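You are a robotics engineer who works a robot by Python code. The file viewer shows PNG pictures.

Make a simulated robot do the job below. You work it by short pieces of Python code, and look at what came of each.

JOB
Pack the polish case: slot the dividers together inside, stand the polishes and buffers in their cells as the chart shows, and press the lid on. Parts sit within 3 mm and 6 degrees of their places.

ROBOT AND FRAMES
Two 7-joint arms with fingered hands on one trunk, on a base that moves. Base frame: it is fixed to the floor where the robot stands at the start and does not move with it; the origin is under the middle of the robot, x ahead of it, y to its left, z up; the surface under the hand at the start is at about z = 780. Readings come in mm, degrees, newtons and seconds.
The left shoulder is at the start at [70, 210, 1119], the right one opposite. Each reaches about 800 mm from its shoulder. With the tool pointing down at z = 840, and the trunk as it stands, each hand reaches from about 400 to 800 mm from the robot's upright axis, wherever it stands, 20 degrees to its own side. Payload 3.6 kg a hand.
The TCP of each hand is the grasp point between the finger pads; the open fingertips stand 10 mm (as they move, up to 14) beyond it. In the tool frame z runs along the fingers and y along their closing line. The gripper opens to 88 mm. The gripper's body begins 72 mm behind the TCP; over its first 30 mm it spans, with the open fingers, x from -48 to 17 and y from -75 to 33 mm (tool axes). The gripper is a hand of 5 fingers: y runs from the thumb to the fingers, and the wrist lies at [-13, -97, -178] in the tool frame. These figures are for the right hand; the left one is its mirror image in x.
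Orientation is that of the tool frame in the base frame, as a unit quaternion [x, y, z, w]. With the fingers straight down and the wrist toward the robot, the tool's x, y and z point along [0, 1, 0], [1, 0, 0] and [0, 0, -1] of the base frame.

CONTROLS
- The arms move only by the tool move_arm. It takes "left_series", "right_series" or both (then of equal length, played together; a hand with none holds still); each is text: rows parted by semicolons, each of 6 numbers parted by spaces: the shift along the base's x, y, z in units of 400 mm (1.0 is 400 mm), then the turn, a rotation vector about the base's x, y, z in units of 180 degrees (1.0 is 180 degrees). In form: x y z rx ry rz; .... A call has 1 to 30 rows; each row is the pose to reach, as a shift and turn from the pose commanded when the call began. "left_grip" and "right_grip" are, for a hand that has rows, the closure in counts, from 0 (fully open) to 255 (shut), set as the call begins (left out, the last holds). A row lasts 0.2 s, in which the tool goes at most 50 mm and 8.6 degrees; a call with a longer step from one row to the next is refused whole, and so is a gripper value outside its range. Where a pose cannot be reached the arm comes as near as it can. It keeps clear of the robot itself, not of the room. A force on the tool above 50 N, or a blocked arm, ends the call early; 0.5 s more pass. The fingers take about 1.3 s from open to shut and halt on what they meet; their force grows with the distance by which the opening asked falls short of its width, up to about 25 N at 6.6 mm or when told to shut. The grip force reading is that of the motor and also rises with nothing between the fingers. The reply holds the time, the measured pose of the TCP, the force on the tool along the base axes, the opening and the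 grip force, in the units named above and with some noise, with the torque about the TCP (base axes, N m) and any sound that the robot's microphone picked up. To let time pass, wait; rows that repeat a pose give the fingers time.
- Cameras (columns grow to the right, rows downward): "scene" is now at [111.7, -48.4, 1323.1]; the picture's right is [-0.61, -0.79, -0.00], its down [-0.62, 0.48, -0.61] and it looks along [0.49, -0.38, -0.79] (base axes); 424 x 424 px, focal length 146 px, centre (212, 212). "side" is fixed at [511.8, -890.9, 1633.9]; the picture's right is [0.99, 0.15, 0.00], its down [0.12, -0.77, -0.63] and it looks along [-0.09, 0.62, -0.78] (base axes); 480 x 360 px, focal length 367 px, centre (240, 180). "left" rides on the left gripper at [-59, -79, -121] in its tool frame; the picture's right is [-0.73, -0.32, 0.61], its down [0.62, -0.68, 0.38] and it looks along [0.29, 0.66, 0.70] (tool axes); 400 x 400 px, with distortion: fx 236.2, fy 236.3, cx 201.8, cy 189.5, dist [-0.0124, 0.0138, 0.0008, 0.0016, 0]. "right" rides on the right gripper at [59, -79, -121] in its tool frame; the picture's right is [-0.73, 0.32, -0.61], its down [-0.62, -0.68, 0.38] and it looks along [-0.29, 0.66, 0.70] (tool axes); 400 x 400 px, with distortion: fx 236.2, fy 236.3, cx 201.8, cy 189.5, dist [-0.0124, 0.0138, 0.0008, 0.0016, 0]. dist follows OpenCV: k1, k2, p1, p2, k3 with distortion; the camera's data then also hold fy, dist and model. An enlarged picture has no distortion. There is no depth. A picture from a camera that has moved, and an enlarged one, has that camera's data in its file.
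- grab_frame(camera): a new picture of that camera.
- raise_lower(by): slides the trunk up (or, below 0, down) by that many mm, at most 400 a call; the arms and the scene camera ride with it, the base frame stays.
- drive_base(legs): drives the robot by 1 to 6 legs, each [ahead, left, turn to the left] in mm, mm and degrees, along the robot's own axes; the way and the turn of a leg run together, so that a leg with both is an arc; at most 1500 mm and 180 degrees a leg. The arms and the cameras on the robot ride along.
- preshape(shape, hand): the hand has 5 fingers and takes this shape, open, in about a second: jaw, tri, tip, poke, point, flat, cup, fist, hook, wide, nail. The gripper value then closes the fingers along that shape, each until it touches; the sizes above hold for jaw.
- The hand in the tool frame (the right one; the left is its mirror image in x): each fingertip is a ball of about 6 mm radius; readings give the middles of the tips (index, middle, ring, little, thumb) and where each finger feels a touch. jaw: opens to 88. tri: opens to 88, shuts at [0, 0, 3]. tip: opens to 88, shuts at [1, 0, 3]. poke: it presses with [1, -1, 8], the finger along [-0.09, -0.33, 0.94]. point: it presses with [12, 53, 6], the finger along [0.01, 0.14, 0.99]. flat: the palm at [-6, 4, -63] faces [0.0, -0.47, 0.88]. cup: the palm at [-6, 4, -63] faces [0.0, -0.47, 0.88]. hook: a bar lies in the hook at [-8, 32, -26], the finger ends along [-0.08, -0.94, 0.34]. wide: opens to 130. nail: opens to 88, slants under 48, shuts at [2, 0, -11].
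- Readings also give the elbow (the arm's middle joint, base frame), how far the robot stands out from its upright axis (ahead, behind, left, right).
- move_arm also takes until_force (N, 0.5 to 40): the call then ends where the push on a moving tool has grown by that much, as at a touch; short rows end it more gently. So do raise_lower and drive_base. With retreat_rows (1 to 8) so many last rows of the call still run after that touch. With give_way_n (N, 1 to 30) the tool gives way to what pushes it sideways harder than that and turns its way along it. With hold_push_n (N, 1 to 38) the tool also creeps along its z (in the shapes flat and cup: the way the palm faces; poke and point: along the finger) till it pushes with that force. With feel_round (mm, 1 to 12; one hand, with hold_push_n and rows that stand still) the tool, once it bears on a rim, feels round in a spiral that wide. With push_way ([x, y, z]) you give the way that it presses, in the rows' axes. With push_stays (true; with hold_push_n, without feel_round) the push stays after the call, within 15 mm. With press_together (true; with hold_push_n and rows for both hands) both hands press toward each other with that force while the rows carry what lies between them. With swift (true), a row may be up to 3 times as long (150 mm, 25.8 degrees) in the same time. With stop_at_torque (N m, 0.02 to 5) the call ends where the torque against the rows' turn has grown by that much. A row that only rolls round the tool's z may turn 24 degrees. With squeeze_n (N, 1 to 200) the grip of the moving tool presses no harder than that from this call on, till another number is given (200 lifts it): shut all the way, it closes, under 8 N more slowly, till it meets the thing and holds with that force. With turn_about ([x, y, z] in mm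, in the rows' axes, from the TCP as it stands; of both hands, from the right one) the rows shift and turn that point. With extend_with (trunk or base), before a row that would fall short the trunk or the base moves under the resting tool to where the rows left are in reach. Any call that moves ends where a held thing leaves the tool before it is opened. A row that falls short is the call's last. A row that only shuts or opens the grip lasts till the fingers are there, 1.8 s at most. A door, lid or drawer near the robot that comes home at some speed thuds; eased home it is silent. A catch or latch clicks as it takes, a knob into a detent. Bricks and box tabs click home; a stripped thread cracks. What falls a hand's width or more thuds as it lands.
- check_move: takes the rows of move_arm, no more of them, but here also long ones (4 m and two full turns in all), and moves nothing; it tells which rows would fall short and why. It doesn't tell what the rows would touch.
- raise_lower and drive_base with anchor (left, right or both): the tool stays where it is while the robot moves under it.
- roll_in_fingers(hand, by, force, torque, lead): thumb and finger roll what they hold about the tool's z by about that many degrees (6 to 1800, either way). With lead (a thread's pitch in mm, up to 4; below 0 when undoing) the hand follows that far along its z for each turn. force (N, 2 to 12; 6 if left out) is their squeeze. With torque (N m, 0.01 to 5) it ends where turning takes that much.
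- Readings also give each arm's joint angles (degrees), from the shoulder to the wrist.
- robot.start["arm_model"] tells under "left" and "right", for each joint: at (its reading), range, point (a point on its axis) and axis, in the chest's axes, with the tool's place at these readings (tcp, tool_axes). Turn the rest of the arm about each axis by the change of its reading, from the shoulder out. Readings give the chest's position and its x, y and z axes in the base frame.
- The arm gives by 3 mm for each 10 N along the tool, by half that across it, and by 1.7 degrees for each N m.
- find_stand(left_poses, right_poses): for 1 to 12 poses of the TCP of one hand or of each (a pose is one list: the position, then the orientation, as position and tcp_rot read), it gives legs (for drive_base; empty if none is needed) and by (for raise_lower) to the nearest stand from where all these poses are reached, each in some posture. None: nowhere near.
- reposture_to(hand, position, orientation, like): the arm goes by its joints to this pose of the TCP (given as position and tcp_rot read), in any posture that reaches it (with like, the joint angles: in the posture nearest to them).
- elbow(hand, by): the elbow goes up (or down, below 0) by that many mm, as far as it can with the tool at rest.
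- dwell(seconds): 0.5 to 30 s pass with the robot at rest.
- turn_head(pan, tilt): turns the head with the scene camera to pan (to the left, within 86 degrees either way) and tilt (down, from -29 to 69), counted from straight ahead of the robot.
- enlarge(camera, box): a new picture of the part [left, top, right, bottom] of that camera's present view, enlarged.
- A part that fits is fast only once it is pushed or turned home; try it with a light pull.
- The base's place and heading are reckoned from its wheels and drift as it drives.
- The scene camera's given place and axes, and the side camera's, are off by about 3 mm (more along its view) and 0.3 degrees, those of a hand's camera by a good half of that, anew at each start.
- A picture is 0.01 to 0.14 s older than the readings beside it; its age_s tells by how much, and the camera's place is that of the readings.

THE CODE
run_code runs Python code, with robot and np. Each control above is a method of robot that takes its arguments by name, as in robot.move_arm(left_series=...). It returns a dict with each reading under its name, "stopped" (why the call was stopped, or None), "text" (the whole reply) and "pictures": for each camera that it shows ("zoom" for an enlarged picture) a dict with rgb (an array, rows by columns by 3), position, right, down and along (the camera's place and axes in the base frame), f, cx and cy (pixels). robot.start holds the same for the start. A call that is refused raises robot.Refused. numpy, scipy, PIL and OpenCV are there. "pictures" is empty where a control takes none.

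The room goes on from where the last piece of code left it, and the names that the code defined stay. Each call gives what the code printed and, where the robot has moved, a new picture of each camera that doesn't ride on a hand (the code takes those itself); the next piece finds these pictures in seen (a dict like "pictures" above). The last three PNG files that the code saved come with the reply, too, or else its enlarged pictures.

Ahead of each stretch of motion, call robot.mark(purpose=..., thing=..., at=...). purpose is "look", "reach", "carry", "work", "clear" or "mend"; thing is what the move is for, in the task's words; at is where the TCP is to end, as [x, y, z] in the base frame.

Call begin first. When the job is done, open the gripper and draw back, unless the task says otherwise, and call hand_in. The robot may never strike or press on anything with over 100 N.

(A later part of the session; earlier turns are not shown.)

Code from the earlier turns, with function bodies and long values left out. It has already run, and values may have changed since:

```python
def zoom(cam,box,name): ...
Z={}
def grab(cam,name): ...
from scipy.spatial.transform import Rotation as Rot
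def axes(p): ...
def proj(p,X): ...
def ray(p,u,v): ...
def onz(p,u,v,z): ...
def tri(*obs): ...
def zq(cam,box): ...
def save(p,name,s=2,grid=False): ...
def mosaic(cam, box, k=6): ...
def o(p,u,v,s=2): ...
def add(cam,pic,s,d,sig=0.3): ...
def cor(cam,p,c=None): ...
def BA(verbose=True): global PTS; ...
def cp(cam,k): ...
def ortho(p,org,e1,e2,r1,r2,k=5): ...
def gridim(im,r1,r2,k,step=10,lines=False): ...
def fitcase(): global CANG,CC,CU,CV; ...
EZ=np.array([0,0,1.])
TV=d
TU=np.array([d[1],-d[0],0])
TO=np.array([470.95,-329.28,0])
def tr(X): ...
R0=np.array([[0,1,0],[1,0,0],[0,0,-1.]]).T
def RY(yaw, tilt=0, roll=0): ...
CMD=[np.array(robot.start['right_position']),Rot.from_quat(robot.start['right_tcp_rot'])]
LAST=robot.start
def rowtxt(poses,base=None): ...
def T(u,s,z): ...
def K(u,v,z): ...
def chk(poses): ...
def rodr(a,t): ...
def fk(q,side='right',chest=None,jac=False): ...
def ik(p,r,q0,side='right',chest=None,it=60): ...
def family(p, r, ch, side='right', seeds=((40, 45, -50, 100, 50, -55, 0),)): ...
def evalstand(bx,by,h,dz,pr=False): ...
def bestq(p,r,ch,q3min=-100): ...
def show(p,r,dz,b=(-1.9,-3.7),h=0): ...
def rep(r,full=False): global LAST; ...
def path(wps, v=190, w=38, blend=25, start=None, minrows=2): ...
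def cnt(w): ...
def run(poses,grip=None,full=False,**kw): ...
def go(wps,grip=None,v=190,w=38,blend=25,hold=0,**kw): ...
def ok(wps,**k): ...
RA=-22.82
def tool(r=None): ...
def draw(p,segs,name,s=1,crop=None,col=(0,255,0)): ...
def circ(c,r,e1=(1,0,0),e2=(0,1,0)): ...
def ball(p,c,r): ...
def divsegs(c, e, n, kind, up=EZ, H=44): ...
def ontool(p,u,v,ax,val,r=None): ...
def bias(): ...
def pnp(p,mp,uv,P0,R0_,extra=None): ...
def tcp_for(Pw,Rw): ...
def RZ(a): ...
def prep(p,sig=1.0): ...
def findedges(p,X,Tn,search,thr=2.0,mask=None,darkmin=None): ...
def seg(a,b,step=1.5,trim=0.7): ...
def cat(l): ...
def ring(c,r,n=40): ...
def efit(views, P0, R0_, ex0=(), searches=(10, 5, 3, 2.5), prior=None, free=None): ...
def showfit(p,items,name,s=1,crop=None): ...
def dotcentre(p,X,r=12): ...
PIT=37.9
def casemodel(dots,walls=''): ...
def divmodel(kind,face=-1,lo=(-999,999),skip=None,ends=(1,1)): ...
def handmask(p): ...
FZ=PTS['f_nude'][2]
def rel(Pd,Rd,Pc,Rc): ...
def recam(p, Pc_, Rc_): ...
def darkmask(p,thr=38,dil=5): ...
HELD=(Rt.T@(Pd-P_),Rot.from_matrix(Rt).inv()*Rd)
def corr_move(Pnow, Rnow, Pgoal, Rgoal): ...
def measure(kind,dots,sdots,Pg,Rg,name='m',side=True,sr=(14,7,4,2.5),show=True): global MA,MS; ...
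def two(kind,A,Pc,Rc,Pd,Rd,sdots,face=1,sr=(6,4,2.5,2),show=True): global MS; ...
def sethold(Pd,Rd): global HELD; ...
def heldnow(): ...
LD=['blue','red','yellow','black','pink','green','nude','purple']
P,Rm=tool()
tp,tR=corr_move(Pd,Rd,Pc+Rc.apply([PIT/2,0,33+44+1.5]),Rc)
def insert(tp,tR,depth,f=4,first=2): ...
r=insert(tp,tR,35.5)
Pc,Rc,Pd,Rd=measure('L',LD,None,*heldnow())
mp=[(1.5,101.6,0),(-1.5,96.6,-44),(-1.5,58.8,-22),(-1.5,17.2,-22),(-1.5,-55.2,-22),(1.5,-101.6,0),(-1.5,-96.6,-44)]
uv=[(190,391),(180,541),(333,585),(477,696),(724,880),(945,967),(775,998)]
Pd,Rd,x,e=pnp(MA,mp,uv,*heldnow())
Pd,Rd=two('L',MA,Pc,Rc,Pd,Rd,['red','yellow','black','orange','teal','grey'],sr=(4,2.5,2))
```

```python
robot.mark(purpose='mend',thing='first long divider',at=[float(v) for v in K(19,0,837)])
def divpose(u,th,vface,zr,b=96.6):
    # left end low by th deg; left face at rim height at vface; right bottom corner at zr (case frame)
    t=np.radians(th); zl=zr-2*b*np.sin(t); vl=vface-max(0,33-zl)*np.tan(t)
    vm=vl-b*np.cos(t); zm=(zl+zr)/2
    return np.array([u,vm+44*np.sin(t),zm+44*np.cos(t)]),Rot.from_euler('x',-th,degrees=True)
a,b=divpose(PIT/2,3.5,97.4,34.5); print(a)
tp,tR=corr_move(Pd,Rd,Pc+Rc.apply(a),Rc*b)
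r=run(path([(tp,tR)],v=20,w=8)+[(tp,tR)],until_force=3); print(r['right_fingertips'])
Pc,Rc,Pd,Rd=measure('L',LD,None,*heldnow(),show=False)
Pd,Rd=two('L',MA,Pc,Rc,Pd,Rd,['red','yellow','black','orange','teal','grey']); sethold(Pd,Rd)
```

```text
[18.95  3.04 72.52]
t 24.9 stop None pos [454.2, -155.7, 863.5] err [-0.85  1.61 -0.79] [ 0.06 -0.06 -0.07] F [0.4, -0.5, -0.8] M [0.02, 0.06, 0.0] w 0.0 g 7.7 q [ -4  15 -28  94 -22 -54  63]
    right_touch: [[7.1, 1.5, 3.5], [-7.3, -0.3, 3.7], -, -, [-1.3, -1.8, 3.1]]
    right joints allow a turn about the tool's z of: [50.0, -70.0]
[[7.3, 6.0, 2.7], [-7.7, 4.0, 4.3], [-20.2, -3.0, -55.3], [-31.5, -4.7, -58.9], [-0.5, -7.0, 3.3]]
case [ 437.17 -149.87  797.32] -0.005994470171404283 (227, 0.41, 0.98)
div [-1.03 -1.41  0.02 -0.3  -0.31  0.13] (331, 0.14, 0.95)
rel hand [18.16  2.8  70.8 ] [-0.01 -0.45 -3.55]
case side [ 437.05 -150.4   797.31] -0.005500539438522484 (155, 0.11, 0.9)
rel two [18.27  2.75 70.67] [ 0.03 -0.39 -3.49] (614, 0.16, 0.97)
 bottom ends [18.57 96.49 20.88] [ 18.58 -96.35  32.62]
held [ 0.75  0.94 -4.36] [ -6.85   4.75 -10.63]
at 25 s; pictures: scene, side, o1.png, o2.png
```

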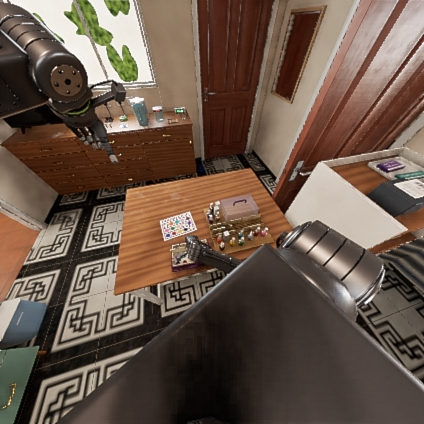

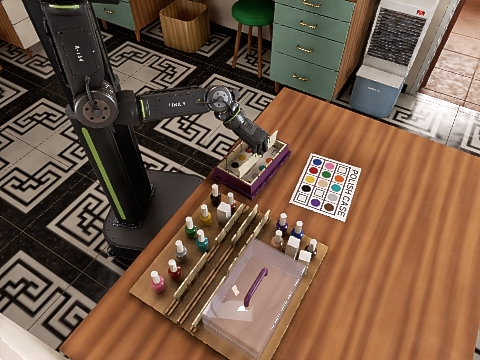

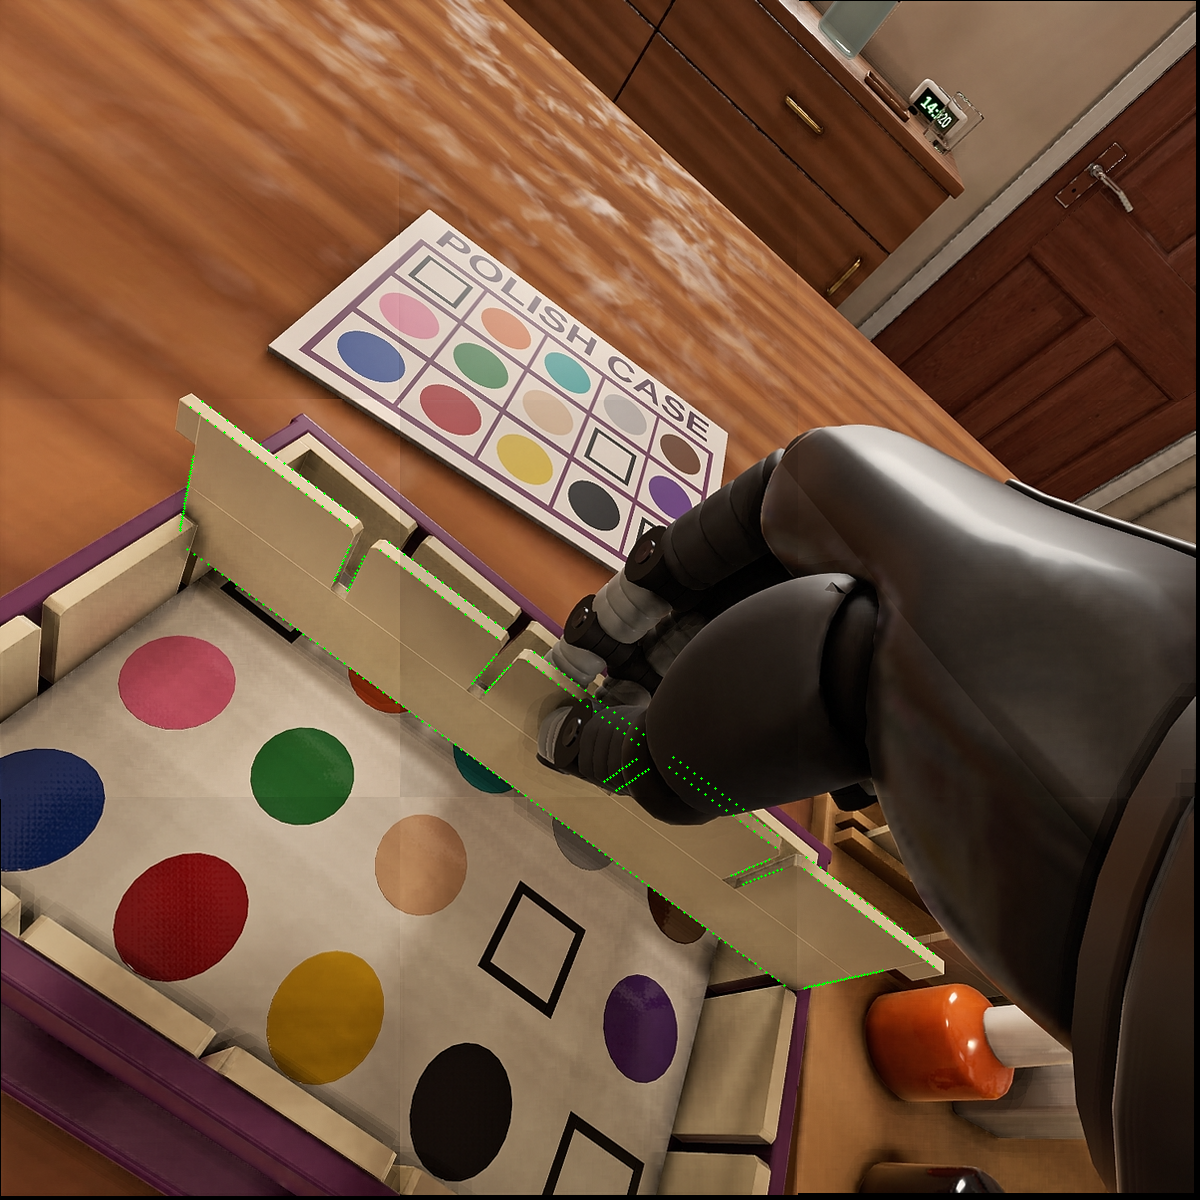

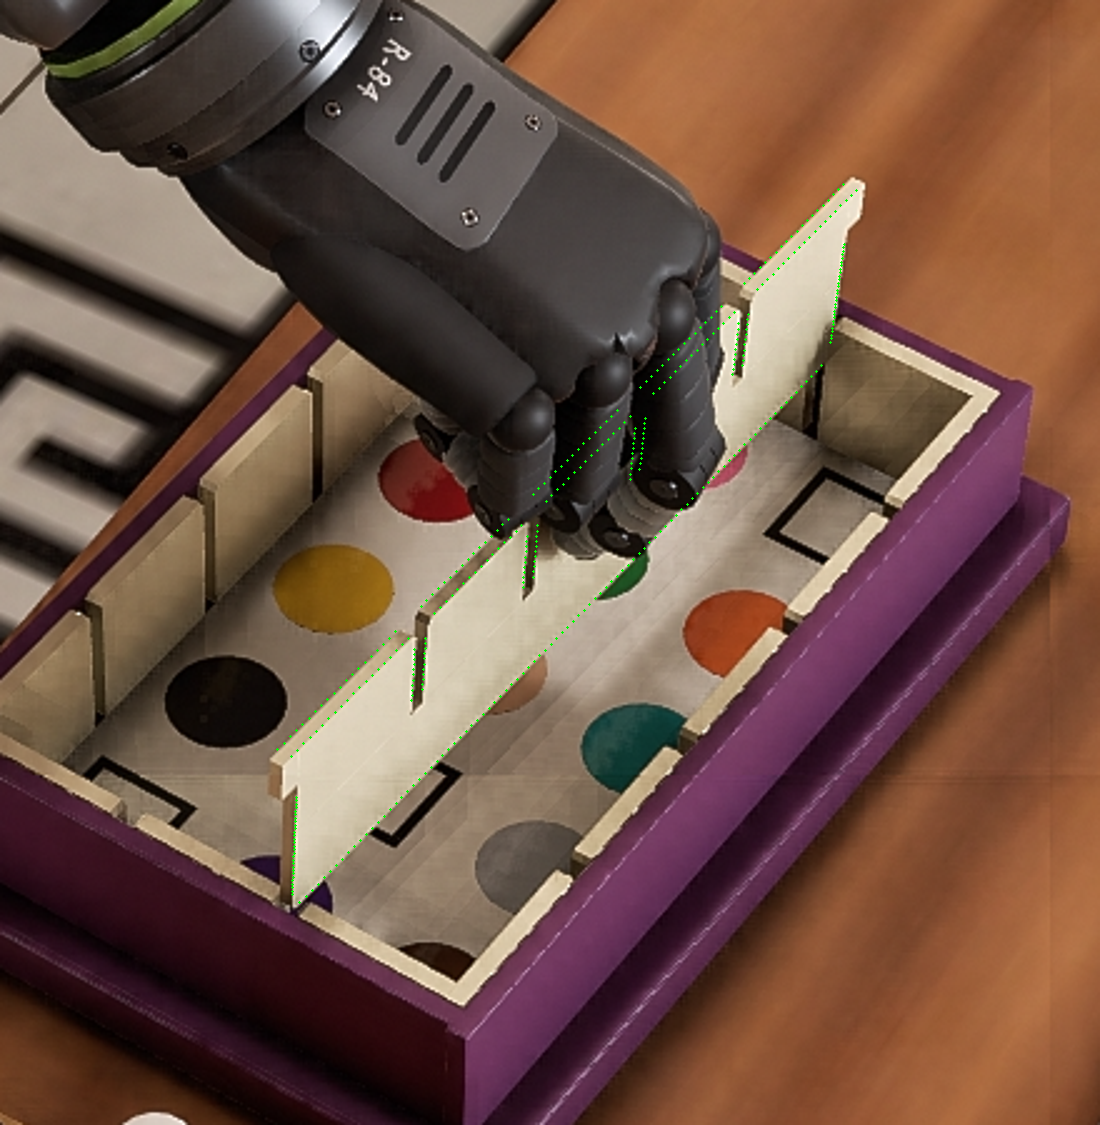

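```python
robot.mark(purpose='carry',thing='first long divider',at=[float(v) for v in K(19,0,837)])
t1=corr_move(Pd,Rd,Pc+Rc.apply([PIT/2,0.5,44+20]),Rc)
t2=(t1[0]-EZ*21,t1[1])
r=run(path([t1,t2],v=22,w=7,blend=3),until_force=4); print(r['right_fingertips'])
Pc,Rc,Pd,Rd=measure('L',LD,None,*heldnow(),show=False)
Pd,Rd=two('L',MA,Pc,Rc,Pd,Rd,['red','yellow','black','orange','teal','grey']); sethold(Pd,Rd)
```

```text
t 27.5 stop None pos [453.7, -157.9, 836.4] err [-1.04  1.46 -0.22] [ 0.14 -0.27 -0.  ] F [0.5, -0.4, 0.7] M [-0.02, -0.02, 0.01] w 0.0 g 8.1 q [ -4  14 -26  88 -23 -45  67]
    right_touch: [[6.6, 0.6, 3.0], [-6.7, -1.5, 3.8], -, -, [-1.2, -2.7, 3.1]]
    right joints allow a turn about the tool's z of: [50.0, -340.0]
[[6.6, 4.9, 2.8], [-8.6, 2.2, 3.9], [-20.2, -3.0, -55.3], [-31.5, -4.7, -58.9], [-0.3, -7.5, 2.7]]
case [ 436.17 -147.93  796.41] -0.10647843127683002 (224, 0.44, 0.92)
div [ 2.51  0.21 -4.91 -0.19  1.18 -0.82] (295, 0.35, 0.88)
rel hand [22.75  0.34 39.58] [-0.66  0.81 -0.54]
case side [ 437.05 -150.43  797.31] -0.04307704622233225 (132, 0.12, 0.9)
rel two [22.63  0.31 39.72] [-0.67  0.73 -0.54] (356, 0.41, 0.87)
 bottom ends [23.18 96.49 -5.19] [ 20.94 -96.69  -3.35]
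held [0.93 2.57 0.71] [ -7.84   5.46 -11.43]
at 28 s; pictures: scene, side, o1.png, o2.png
```

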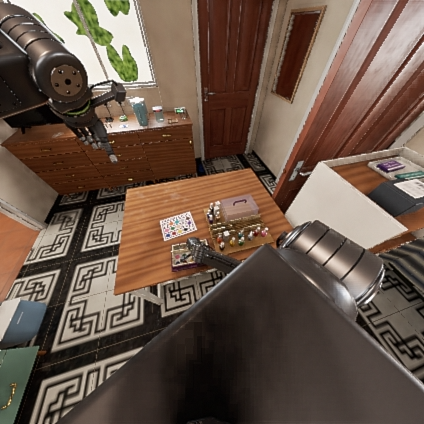

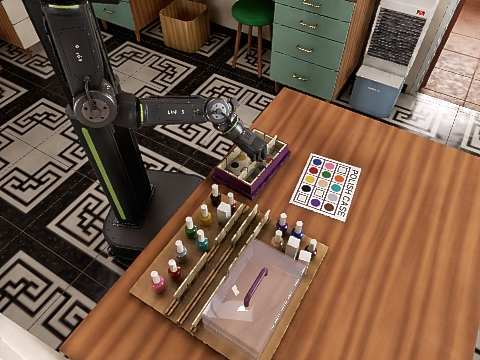

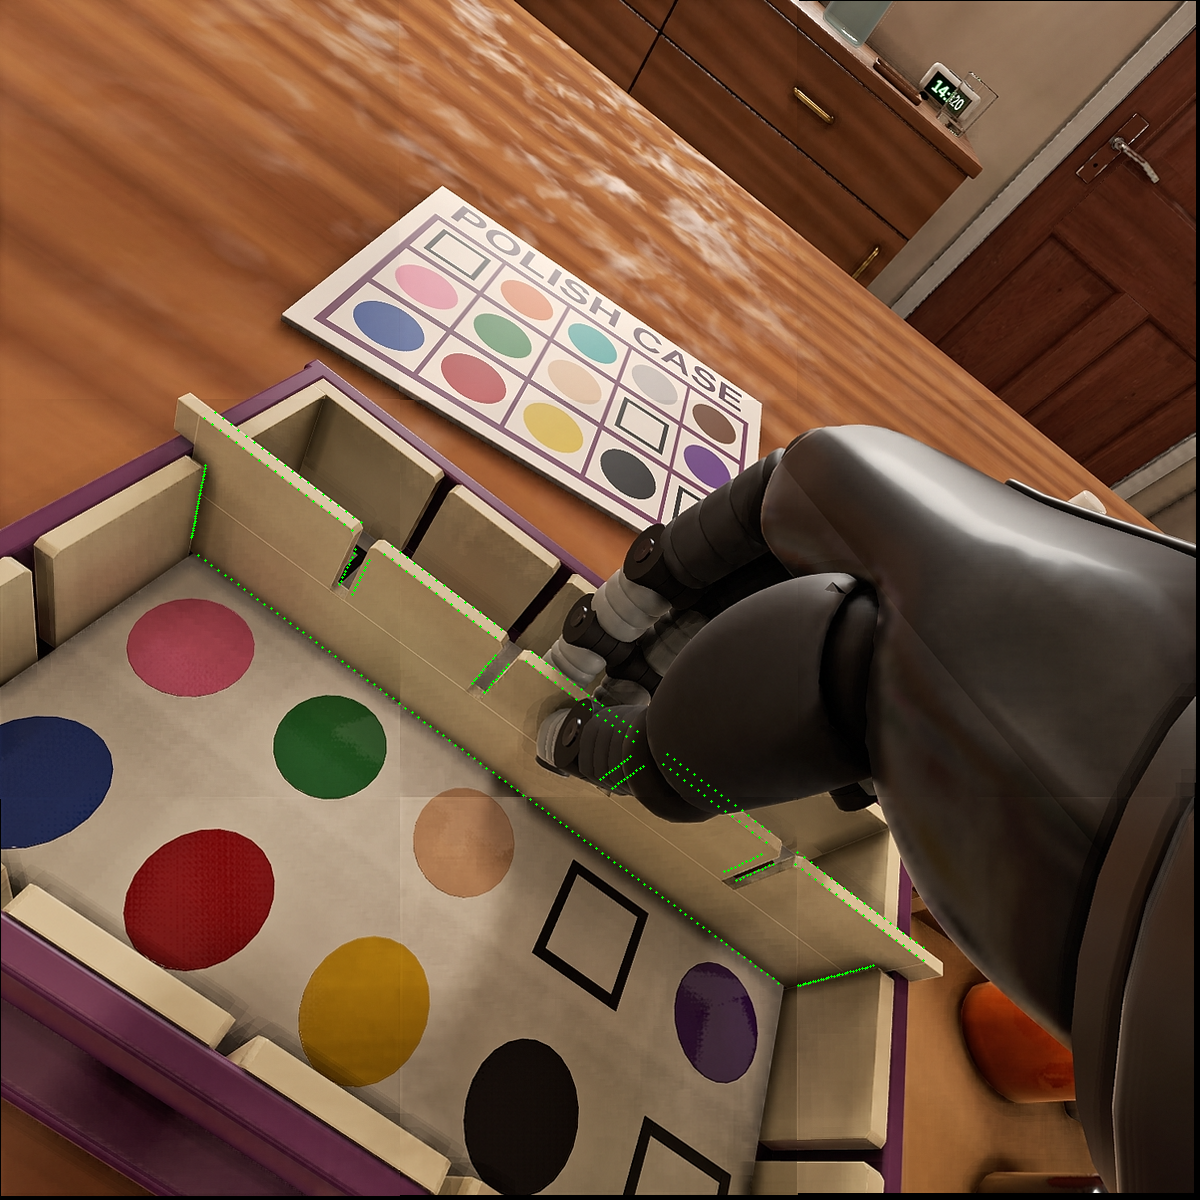

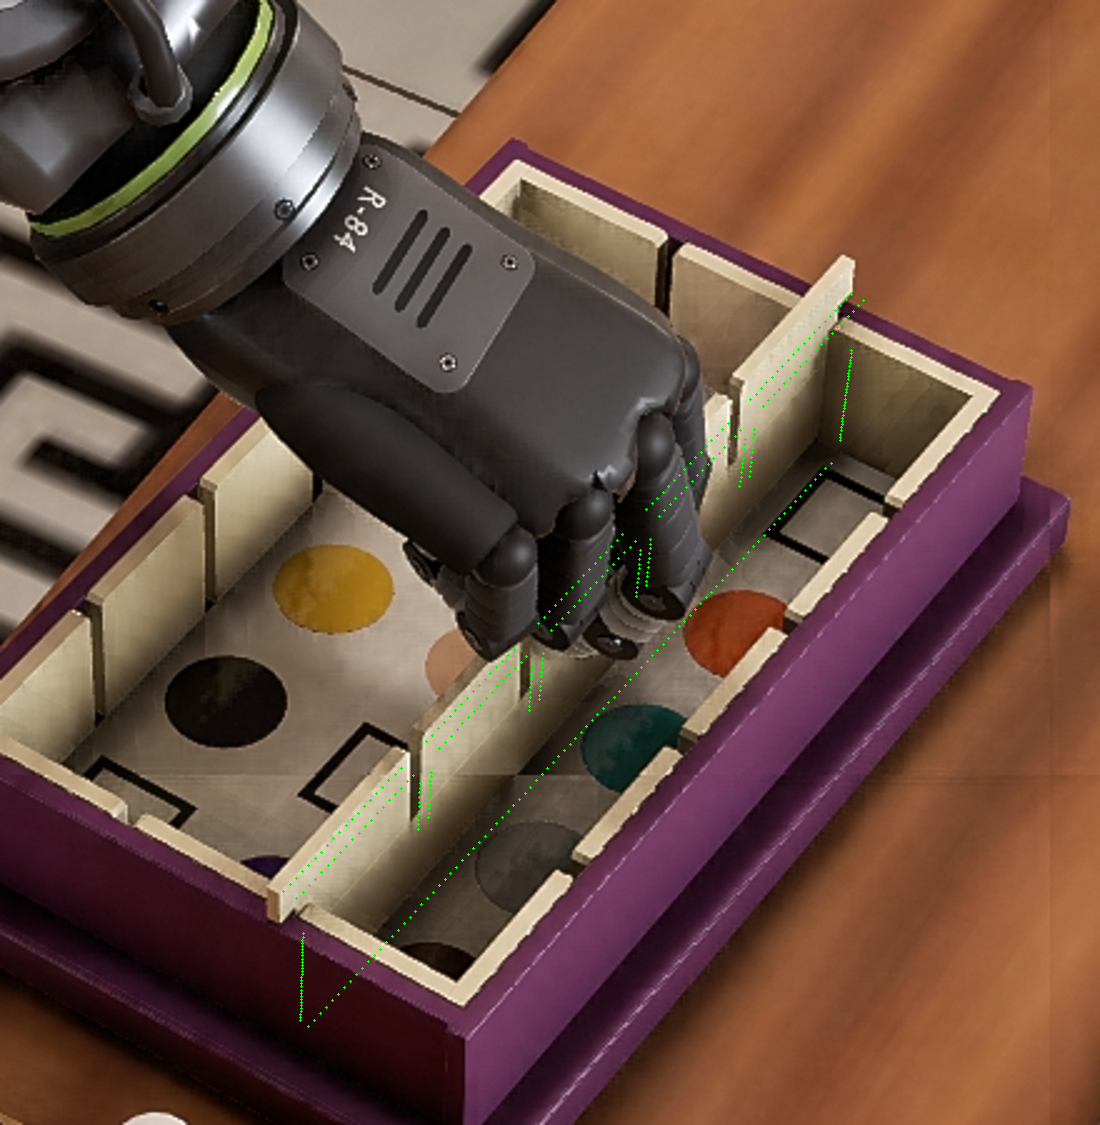

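```python
TS=cp('side','trayS'); C_=cp('scene','trayC'); H1=cp('right','h1'); G2=cp('right','g2'); HC=cp('scene','h1c')
r1=(100,340);r2=(-925,-860)
ims=[gridim(ortho(p,TO+TU*121.3,-TV,-EZ,r1,r2,5),r1,r2,5,lines=True) for p in (H1,G2,HC)]
save(np.vstack(ims),'o1',1)
r1=(100,340);r2=(-200,-40)
save(np.vstack([gridim(ortho(TS,TO+EZ*z,-TV,-TU,r1,r2,4),r1,r2,4) for z in (875,898)]),'o2',1)
```

```text
at 28 s; pictures: o1.png, o2.png
```

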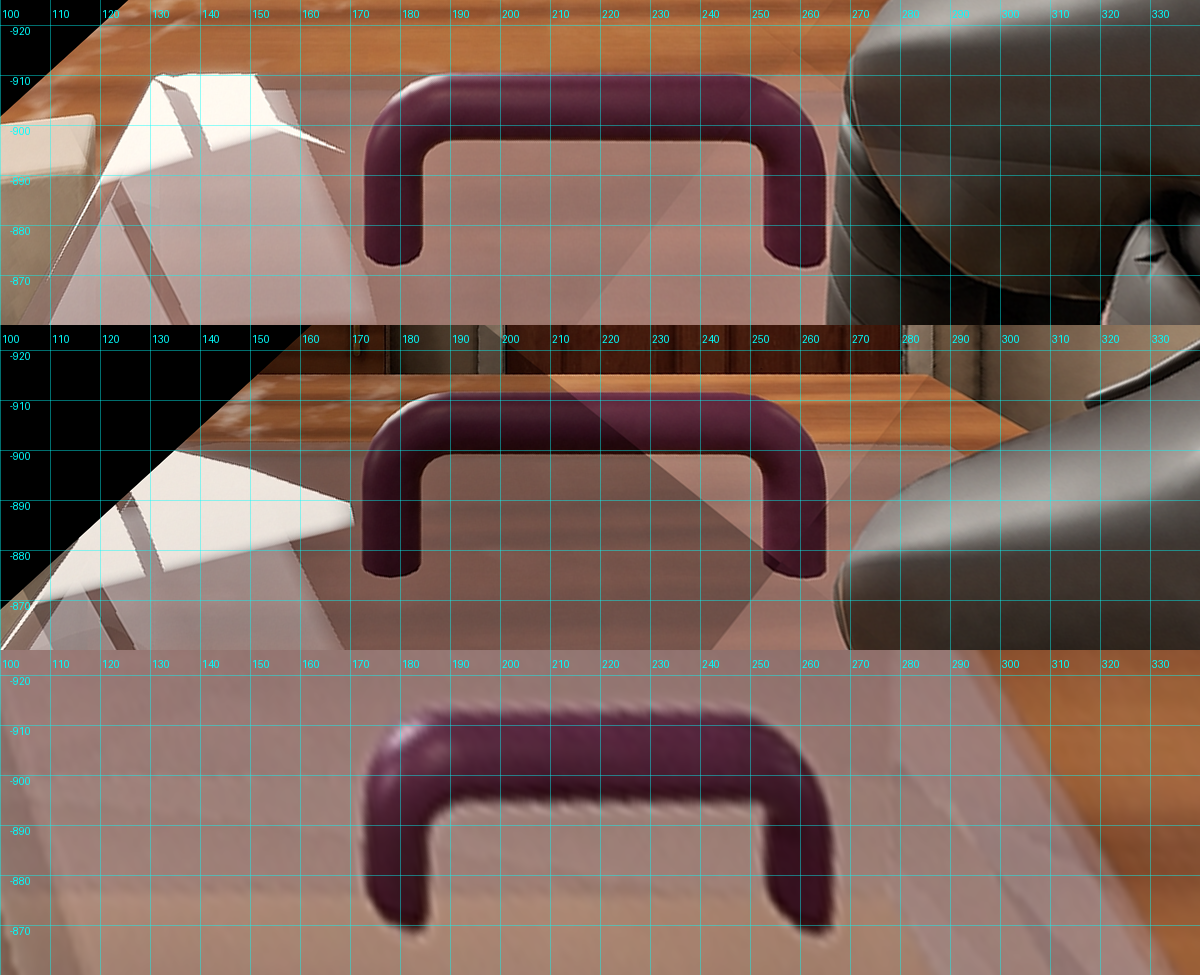

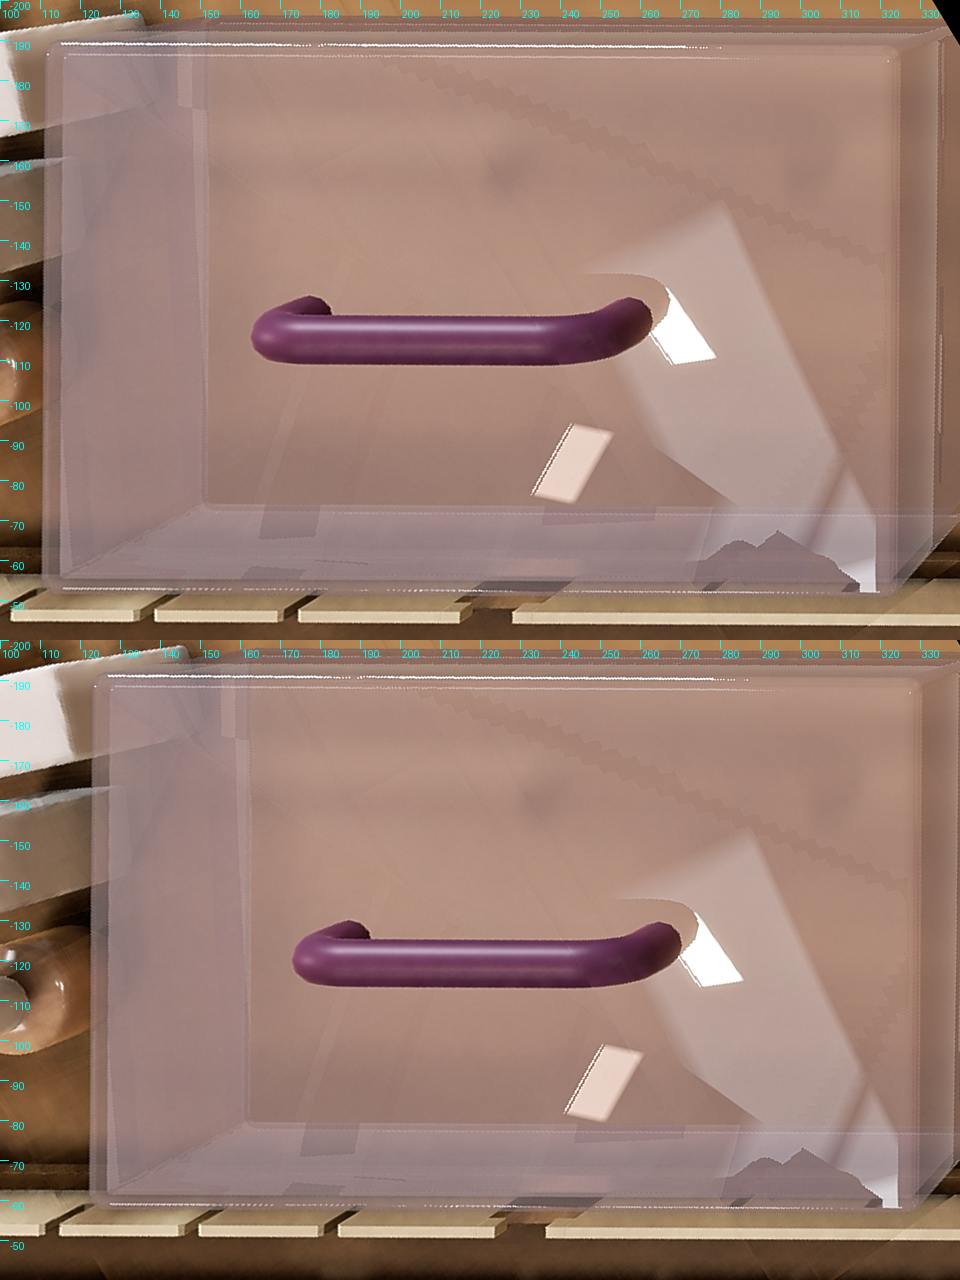

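```python
def mk(purpose,thing,at): robot.mark(purpose=purpose,thing=thing,at=[round(float(v),1) for v in at])
RL=RY(RA,-15); HB=T(120.5,218.3,904.3)
wp=[(np.r_[CMD[0][:2],935],CMD[1]),(T(118,218.3,945),RL),(HB+EZ*0.5-bias()*0.3,RL)]
ok(wp+[(T(152.5,233.3,908),RL)])
chk([(K(0,0,990),RL)])
mk('clear','first long divider',CMD[0]+EZ*40)
ps=[tuple(CMD)]*2+path(wp,blend=[35,25])
r=run(ps[:6],grip=cnt(32)) if False else None
print(len(ps))
```

```text
18 every row is in reach
every row is in reach
right fingertips at the last pose, as now bent (base frame): [[444.0, -144.0, 988.0], [437.0, -158.0, 986.0], [412.0, -161.0, 1042.0], [405.0, -170.0, 1045.0], [430.0, -147.0, 985.0]]
20
at 28 s; pictures: scene, side
```

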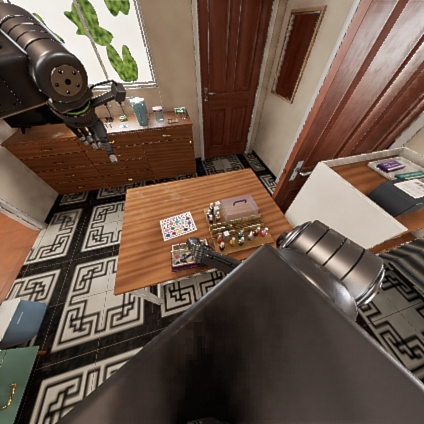

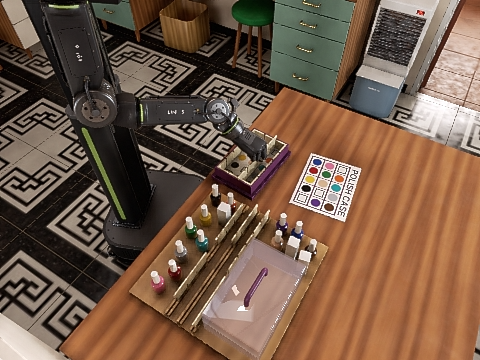

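```python
r=run([tuple(CMD)]*2+path([(CMD[0]+EZ*45,CMD[1])],v=150),grip=cnt(32))
mk('reach','lid',HB)
wp=[(np.r_[CMD[0][:2]-CV[:2]*30,935],CMD[1]),(T(118,218.3,945),RL),(HB+EZ*0.5,RL)]
r=go(wp,blend=[40,25],hold=1); print(tr(r['right_position']),r['right_fingertips'])
Z['m']=mosaic('right',[0,0,400,400],k=3); A=cp('right','m')
draw(A,[[T(120.5,178.5,875.5),T(120.5,178.5,904.3),T(120.5,258.5,904.3),T(120.5,258.5,875.5)],[T(52.5,111,875.5),T(52.5,325,875.5),T(189,325,875.5),T(189,111,875.5),T(52.5,111,875.5)]],'o1')
Z['ms']=mosaic('side',[210,110,300,205]); AS=cp('side','ms')
draw(AS,divsegs(K(PIT/2,0,FZ+44),CV,-CU,'L'),'o2',2)
```

```text
t 29.9 stop None pos [451.8, -158.8, 880.5] err [-2.94  0.56 -1.12] [ 0.14 -0.27 -0.  ] F [0.4, 1.0, 0.4] M [0.0, 0.01, 0.0] w 34.0 g 0.1 q [ -5  17 -27  98 -19 -53  64]
    right joints allow a turn about the tool's z of: [50.0, -70.0]
t 33.9 stop None pos [495.4, -575.6, 904.3] err [-2.56  1.56 -0.5 ] [-0.09 -0.16  0.1 ] F [-0.6, 0.9, 0.9] M [0.01, -0.01, -0.02] w 34.0 g 0.1 q [  7  53 -23  59  27 -12  40]
    right joints allow a turn about the tool's z of: [110.0, 0.0]
[117.54 217.84 904.3 ] [[6.7, 20.8, 2.9], [-7.6, 22.1, 3.9], [-20.9, -5.4, -46.8], [-31.0, -7.5, -52.0], [-1.2, -23.3, 2.3]]
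at 34 s; pictures: scene, side, o1.png, o2.png
```

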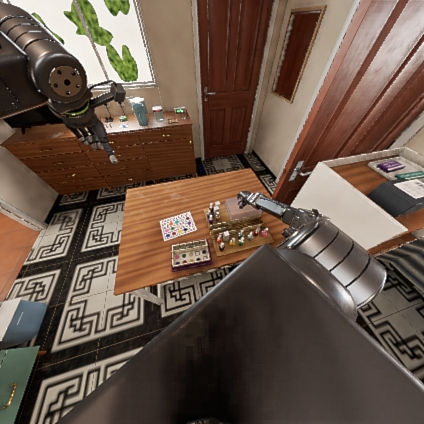

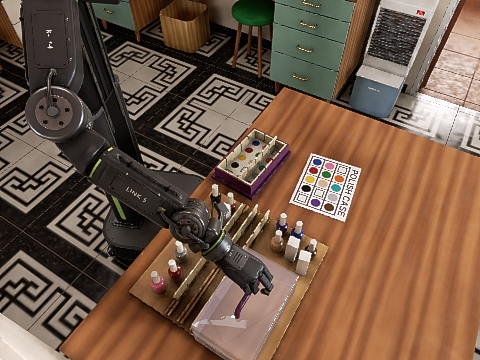

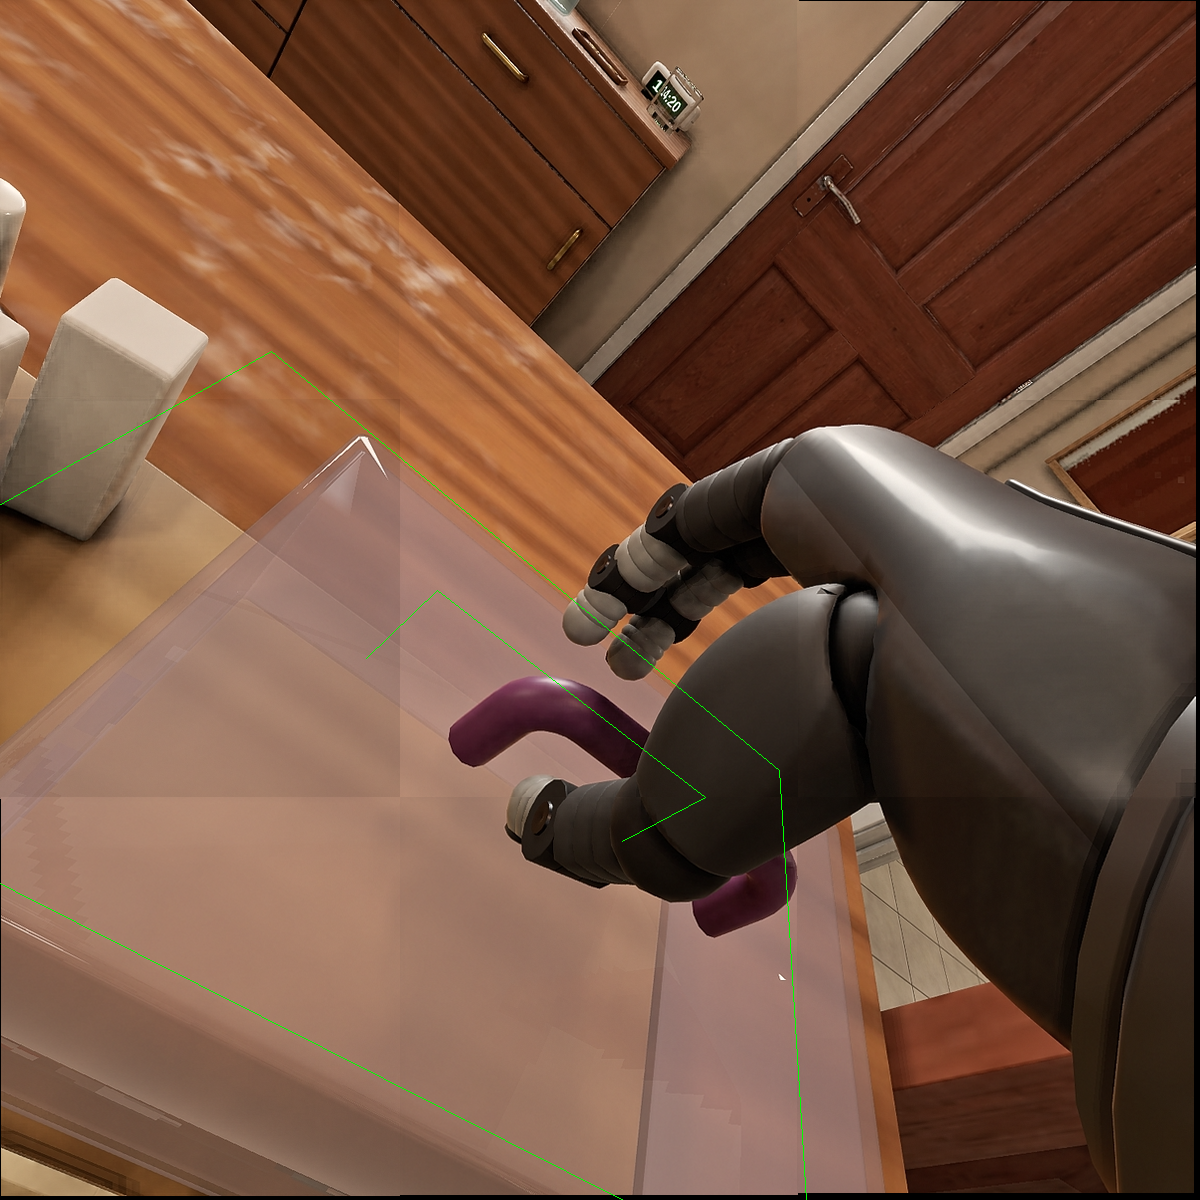

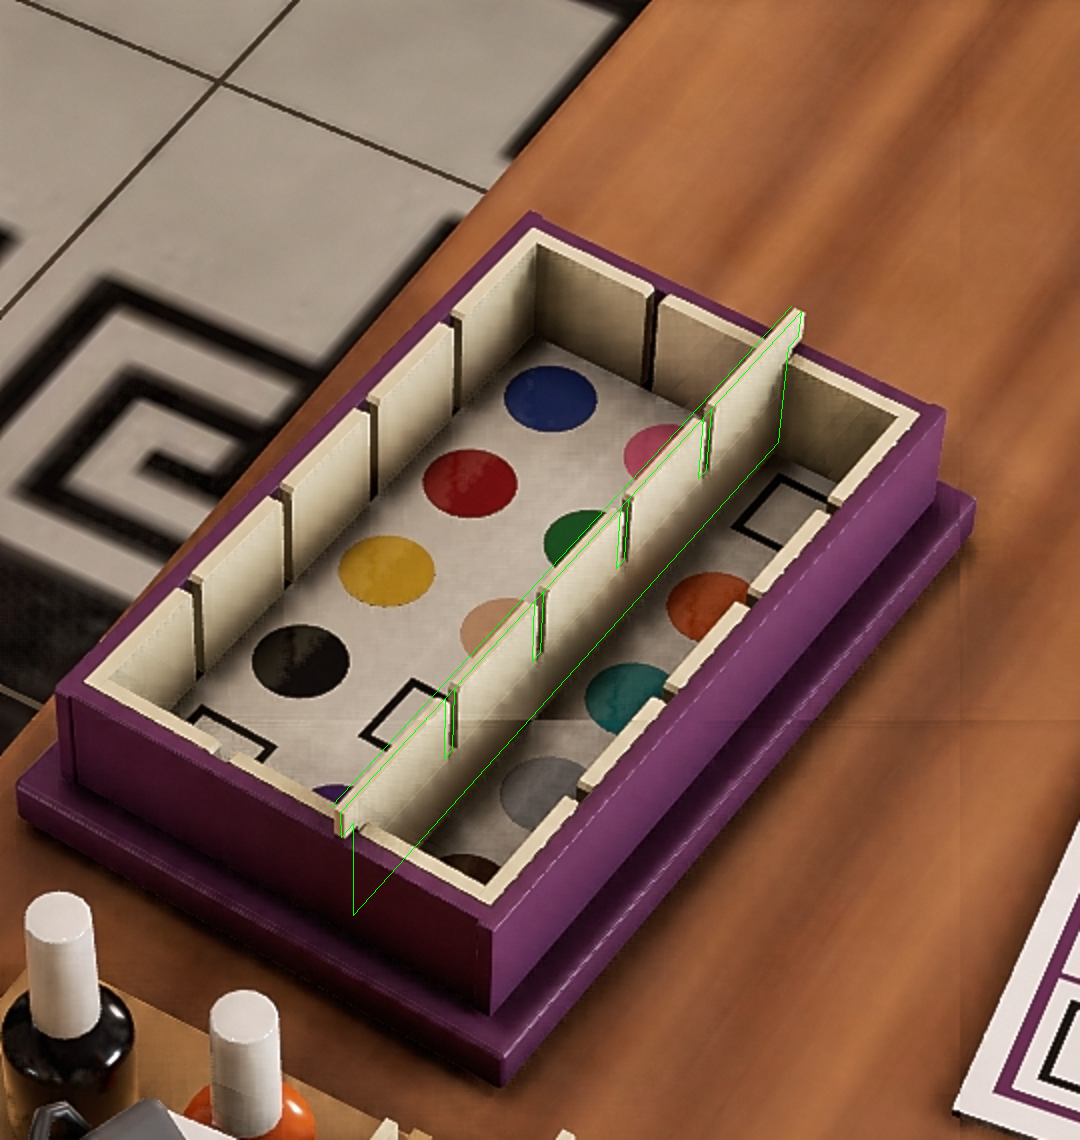

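```python
st0=(np.array([454.74,-159.36,881.6]),tR)
for p,R in path(wp,blend=[40,25],start=st0): print(tr(p))
print(LAST['chest position'],LAST['text'][-400:])
Z['trayS3']=mosaic('side',[120,175,340,360]); TS3=cp('side','trayS3')
r1=(-20,400);r2=(-230,160)
save(gridim(ortho(TS3,TO+EZ*875.5,-TV,-TU,r1,r2,3),r1,r2,3),'o1',1)
r1=(100,380);r2=(-925,-860)
save(np.vstack([gridim(ortho(A,TO+TU*u,-TV,-EZ,r1,r2,4),r1,r2,4,lines=True) for u in (110,120.5)]),'o2',1)
```

```text
[ -80.69 -147.53  886.94]
[ -81.26 -138.48  902.93]
[ -77.79 -118.6   925.52]
[-62.86 -87.31 935.95]
[-44.15 -55.66 936.92]
[-25.42 -24.02 937.85]
[ -6.69   7.61 938.78]
[ 12.03  39.25 939.72]
[ 30.76  70.89 940.65]
[ 49.48 102.53 941.58]
[ 68.21 134.17 942.52]
[ 86.94 165.81 943.45]
[105.66 197.45 944.36]
[118.41 217.33 929.14]
[120.12 218.3  910.92]
[120.5 218.3 904.8]
[3.3, -2.3, 1389.2]  -22.8, 59.1, 26.6, -12.3, 40.1]
right_elbow: [121.5, -447.6, 1201.9]
right joints allow a turn about the tool's z of: [110.0, 0.0]
trunk travel left (down, up): [-925.0, 15.0]
robot x, y, heading: [-1.9, -3.7, 0.1]
stands out: [630.0, 267.0, 284.0, 624.0]
chest position: [3.3, -2.3, 1389.2]
chest axes: [[1.0, 0.0, -0.0026], [0.0, 1.0, 0.0018], [0.0026, -0.0018, 1.0]]
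head pan, tilt: [-37.9, 51.9]
at 34 s; pictures: o1.png, o2.png
```

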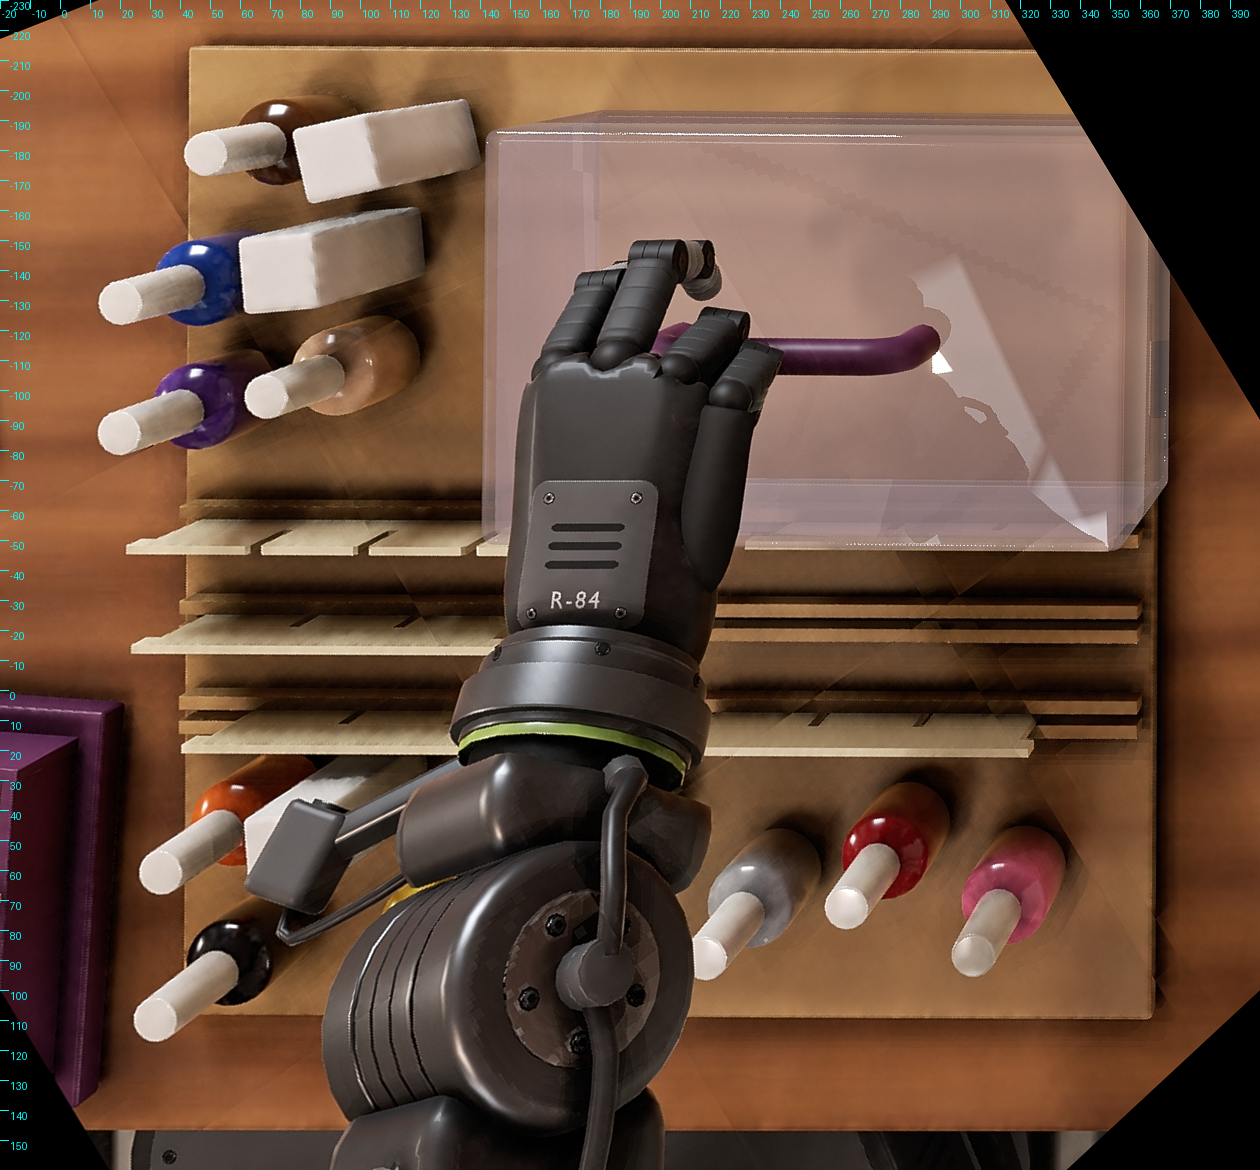

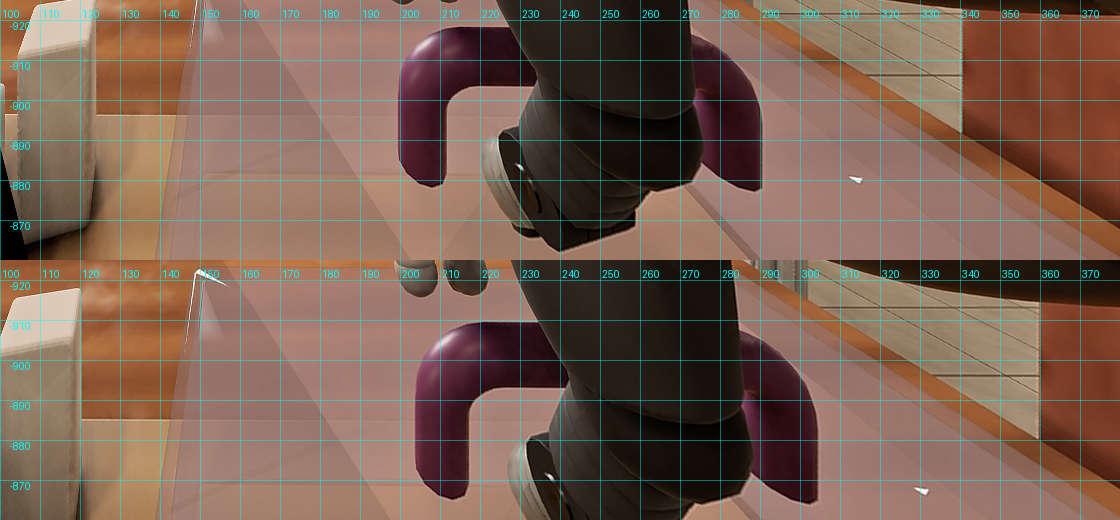

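```python
HB=T(116.7,248.9,904.3); mk('reach','lid',HB)
r=go([(HB+TU*0.6+EZ*0.3-bias(),RY(RA-0.3,-15))],v=90)
r=run([tuple(CMD)]*2,grip=255,squeeze_n=12); print(tr(r['right_position']),r['right_fingertips'])
Z['m']=mosaic('right',[0,0,400,400],k=3); A=cp('right','m')
draw(A,[[T(116.9,208.9,875.5),T(116.9,208.9,904.3),T(116.5,288.9,904.3),T(116.5,288.9,875.5)]],'o1')
```

```text
t 34.9 stop None pos [485.6, -605.2, 906.4] err [-0.16  0.53  1.3 ] [-0.03 -0.24  0.51] F [0.4, -0.4, 0.2] M [0.04, -0.01, 0.01] w 34.0 g 0.1 q [ 11  57 -32  54  35  -6  39]
    right joints allow a turn about the tool's z of: [110.0, 0.0]
t 36.9 stop None pos [485.7, -604.9, 906.2] err [-0.06  0.83  1.1 ] [-0.09 -0.14  0.5 ] F [0.5, -1.0, 0.4] M [-0.01, -0.01, 0.01] w 7.7 g 12.2 q [ 11  57 -32  54  35  -6  39]
    right_mean force: [0.16, 0.06, 0.18]
    right_touch: [[7.1, 3.3, 2.8], [-8.0, 2.8, 2.4], -, -, [-0.4, -8.8, 1.7]]
    right joints allow a turn about the tool's z of: [110.0, 0.0]
[119.89 248.62 906.2 ] [[7.2, 6.4, 2.8], [-7.8, 7.3, 2.5], [-21.3, -6.5, -49.1], [-30.0, -7.6, -54.0], [0.6, -12.6, 1.8]]
at 37 s; pictures: scene, side, o1.png
```

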